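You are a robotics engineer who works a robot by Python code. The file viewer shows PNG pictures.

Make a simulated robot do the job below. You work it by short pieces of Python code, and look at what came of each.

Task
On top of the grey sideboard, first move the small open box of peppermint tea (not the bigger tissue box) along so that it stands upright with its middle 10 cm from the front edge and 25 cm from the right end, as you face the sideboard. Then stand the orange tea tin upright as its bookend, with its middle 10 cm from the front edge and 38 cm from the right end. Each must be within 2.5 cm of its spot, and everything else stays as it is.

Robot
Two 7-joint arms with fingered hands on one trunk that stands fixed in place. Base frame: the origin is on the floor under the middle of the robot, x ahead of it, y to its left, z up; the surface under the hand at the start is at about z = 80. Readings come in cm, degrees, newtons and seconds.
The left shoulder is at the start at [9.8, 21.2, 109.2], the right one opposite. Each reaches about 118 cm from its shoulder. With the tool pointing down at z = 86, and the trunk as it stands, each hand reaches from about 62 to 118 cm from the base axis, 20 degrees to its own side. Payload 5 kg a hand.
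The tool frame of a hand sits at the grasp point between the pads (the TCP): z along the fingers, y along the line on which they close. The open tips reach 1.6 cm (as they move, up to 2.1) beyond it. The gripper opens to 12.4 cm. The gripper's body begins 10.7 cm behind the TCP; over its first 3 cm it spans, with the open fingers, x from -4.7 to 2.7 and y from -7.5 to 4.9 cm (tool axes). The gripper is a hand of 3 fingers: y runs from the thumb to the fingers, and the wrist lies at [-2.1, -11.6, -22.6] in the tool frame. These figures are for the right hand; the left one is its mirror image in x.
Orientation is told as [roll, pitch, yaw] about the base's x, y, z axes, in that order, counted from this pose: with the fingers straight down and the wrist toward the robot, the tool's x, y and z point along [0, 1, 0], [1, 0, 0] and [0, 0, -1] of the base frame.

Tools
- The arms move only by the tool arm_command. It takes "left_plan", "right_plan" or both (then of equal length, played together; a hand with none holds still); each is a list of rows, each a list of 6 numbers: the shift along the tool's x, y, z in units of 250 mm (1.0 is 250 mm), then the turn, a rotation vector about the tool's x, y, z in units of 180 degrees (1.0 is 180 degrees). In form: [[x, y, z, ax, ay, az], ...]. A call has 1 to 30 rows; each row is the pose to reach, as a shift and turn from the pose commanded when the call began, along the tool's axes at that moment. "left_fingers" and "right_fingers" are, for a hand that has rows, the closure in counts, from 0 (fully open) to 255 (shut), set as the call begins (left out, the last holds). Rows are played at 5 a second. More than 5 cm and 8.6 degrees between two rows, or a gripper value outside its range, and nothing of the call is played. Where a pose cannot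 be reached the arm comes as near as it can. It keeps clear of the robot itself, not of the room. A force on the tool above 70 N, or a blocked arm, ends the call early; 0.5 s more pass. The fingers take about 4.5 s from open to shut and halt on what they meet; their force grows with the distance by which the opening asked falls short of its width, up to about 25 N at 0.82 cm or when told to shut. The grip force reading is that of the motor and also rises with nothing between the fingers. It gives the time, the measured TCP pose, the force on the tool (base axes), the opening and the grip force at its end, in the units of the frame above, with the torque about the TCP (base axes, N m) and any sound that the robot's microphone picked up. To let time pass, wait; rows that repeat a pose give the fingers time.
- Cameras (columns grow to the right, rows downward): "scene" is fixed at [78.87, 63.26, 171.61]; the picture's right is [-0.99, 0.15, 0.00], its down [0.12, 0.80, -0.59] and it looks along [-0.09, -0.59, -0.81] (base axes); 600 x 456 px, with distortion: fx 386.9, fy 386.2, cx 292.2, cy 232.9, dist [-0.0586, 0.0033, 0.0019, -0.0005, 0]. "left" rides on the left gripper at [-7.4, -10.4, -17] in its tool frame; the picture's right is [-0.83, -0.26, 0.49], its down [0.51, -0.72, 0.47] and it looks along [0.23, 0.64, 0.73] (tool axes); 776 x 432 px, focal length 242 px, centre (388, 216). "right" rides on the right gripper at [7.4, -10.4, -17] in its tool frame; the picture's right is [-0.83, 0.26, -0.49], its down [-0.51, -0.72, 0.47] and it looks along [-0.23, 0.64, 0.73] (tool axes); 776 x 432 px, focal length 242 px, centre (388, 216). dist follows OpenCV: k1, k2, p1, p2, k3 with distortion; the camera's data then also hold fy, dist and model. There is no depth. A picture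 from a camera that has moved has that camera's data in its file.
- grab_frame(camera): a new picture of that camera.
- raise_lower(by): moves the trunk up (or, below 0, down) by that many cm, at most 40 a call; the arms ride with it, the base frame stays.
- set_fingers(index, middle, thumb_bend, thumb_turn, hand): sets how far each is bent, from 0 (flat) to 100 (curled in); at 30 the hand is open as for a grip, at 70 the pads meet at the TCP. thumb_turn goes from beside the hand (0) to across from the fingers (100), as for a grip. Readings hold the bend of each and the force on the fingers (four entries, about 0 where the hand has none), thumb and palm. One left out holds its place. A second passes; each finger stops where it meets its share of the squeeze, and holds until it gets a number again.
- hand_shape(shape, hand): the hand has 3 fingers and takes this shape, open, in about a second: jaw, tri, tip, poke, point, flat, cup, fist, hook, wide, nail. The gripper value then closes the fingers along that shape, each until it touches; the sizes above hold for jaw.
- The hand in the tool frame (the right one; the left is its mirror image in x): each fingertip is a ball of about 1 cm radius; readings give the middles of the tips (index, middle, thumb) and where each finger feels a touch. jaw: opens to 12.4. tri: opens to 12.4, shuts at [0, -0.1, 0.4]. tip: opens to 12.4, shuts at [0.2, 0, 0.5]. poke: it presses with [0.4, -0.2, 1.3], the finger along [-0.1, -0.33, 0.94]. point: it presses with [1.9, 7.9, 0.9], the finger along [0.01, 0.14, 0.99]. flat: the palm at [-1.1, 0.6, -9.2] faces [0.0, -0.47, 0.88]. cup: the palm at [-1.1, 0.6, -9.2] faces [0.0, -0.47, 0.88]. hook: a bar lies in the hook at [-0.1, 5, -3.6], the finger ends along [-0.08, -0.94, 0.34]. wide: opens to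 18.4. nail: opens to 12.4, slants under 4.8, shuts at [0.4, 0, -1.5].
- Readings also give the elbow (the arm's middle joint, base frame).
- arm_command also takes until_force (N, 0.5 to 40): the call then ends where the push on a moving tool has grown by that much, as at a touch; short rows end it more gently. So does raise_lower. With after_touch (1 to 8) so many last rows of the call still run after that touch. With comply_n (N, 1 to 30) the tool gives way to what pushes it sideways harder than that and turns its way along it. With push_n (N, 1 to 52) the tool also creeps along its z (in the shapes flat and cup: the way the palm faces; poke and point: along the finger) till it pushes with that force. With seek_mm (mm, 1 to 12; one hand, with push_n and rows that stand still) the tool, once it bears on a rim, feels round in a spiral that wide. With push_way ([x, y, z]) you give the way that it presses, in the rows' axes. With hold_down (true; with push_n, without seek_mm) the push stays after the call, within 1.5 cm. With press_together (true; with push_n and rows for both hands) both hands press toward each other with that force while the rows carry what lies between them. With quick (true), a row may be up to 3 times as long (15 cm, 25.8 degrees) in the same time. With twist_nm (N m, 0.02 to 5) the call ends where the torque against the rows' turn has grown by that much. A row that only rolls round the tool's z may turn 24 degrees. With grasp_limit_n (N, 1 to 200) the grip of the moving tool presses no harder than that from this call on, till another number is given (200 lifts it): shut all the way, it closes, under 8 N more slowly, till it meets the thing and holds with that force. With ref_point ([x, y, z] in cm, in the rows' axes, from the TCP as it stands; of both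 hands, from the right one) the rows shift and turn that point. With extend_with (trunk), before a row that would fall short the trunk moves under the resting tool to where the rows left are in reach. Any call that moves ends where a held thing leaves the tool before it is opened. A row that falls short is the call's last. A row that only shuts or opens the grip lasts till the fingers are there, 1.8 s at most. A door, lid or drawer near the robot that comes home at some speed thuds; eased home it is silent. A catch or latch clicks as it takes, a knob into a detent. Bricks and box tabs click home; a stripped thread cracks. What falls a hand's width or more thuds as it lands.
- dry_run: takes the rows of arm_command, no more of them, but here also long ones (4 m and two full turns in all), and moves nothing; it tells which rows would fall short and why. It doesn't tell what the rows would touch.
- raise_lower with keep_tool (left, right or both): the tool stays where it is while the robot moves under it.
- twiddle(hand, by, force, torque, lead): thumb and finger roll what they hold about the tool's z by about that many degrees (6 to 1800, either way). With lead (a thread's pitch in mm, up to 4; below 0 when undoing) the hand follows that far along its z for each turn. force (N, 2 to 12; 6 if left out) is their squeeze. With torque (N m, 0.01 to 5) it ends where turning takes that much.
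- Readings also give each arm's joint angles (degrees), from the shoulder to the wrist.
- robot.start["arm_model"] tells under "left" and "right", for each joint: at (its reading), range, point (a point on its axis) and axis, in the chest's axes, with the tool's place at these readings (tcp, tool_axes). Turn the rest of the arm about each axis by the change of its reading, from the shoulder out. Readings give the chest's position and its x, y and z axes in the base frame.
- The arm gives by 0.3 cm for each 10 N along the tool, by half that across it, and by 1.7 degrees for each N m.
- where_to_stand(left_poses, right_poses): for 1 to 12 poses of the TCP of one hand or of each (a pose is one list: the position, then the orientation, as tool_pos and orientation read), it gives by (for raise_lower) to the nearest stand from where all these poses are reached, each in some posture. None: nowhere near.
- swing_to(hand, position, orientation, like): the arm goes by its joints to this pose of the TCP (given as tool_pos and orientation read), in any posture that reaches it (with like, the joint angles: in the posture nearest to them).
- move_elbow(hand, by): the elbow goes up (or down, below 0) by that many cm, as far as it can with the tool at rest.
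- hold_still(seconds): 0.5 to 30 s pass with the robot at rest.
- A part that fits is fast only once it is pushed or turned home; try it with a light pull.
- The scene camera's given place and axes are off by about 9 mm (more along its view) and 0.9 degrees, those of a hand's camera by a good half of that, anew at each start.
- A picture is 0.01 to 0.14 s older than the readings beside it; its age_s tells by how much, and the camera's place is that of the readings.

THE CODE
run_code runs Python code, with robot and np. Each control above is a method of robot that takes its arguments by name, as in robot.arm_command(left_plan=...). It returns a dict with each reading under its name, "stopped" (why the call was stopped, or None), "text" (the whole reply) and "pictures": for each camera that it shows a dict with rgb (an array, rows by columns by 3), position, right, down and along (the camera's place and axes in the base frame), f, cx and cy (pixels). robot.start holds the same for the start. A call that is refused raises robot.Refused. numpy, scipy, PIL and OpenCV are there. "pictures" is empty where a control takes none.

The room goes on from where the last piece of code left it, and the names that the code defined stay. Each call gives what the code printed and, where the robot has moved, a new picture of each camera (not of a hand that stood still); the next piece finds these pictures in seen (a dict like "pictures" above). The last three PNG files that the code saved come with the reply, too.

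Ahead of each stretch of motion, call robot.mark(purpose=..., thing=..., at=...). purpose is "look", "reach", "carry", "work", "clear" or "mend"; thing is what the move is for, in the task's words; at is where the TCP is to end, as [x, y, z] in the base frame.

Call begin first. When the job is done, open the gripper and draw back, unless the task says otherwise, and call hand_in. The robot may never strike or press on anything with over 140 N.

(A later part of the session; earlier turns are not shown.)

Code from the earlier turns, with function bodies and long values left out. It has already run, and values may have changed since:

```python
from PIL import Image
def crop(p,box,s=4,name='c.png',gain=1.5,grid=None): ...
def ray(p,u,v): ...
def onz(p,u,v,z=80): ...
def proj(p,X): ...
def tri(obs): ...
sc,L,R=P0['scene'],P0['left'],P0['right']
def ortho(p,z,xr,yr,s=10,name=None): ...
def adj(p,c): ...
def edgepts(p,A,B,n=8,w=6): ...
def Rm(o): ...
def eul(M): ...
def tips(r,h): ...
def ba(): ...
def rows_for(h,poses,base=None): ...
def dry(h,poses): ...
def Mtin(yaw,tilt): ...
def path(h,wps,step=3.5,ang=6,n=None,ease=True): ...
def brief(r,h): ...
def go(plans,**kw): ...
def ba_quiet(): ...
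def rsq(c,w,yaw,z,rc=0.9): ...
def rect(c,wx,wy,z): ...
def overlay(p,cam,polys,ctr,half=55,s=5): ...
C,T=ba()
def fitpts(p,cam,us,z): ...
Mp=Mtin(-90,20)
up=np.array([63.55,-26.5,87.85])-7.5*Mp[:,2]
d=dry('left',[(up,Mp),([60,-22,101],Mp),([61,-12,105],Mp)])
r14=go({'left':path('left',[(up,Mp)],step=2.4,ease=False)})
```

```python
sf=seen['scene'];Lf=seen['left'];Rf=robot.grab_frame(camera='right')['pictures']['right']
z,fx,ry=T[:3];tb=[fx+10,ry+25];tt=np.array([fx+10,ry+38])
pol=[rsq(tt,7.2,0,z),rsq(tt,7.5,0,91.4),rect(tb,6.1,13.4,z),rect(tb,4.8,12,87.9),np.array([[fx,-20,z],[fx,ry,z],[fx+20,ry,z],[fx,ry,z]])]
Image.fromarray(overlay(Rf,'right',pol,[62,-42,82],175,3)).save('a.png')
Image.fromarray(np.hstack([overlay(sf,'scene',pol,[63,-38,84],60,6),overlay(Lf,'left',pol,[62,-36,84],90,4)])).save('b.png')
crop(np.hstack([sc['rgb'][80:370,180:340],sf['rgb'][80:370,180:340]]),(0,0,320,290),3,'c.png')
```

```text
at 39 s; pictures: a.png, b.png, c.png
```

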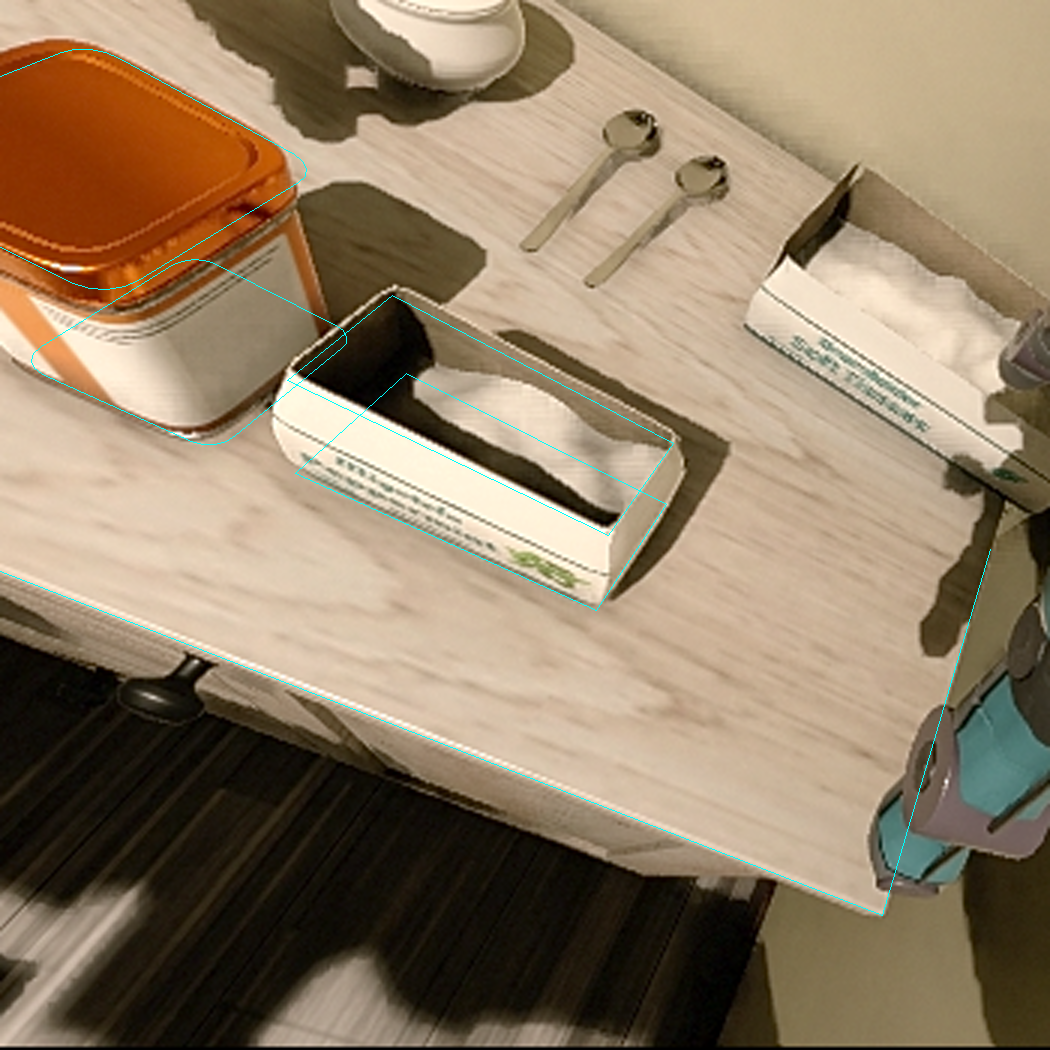

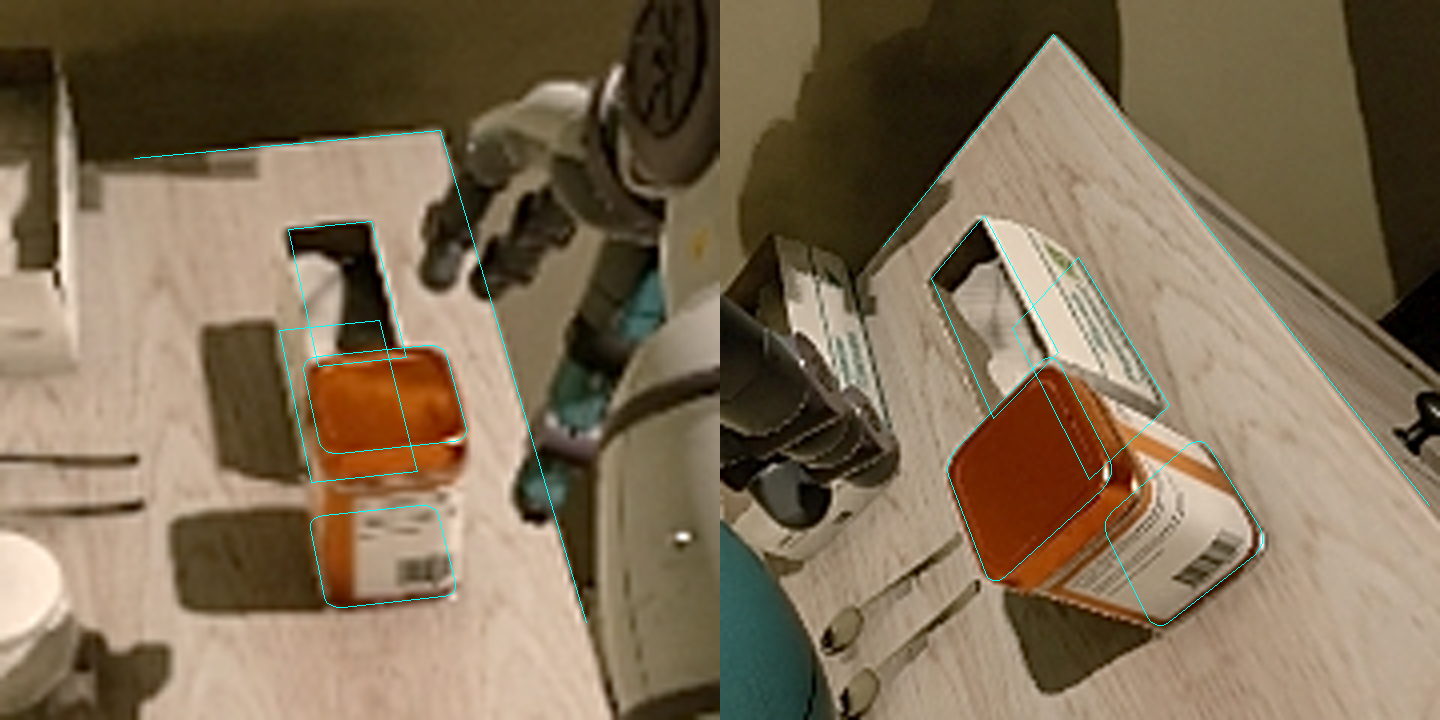

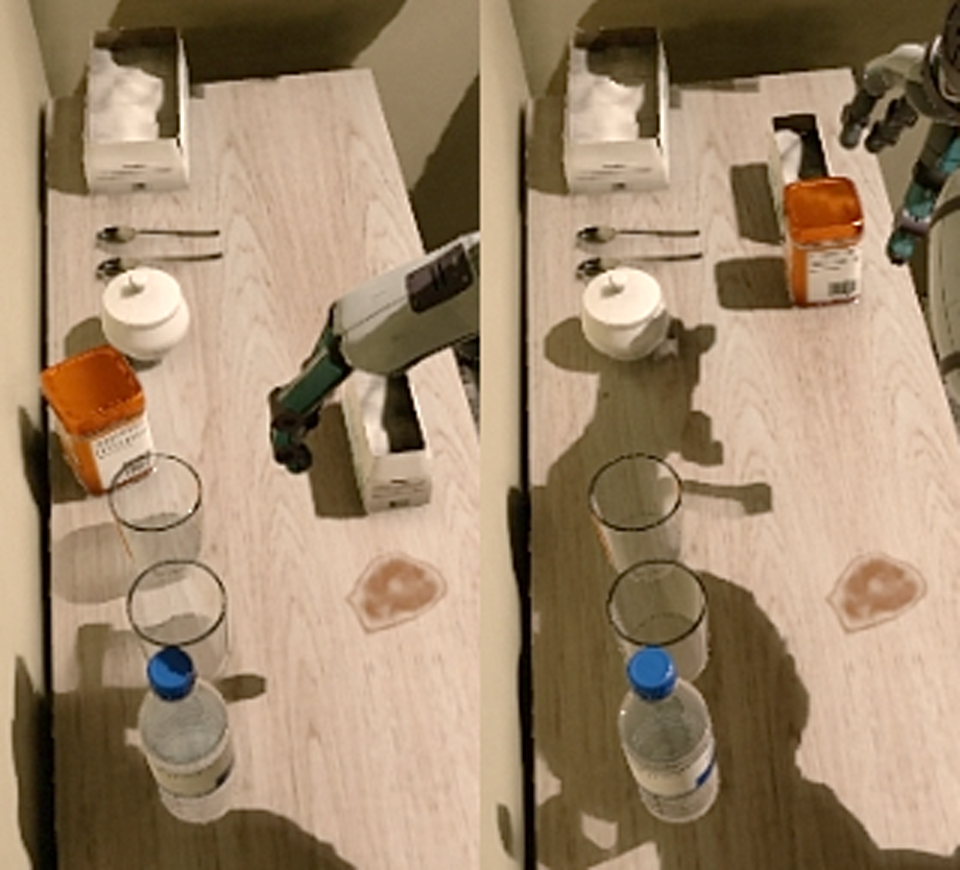

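Request:
hand_in()

```text
Handed in.
```

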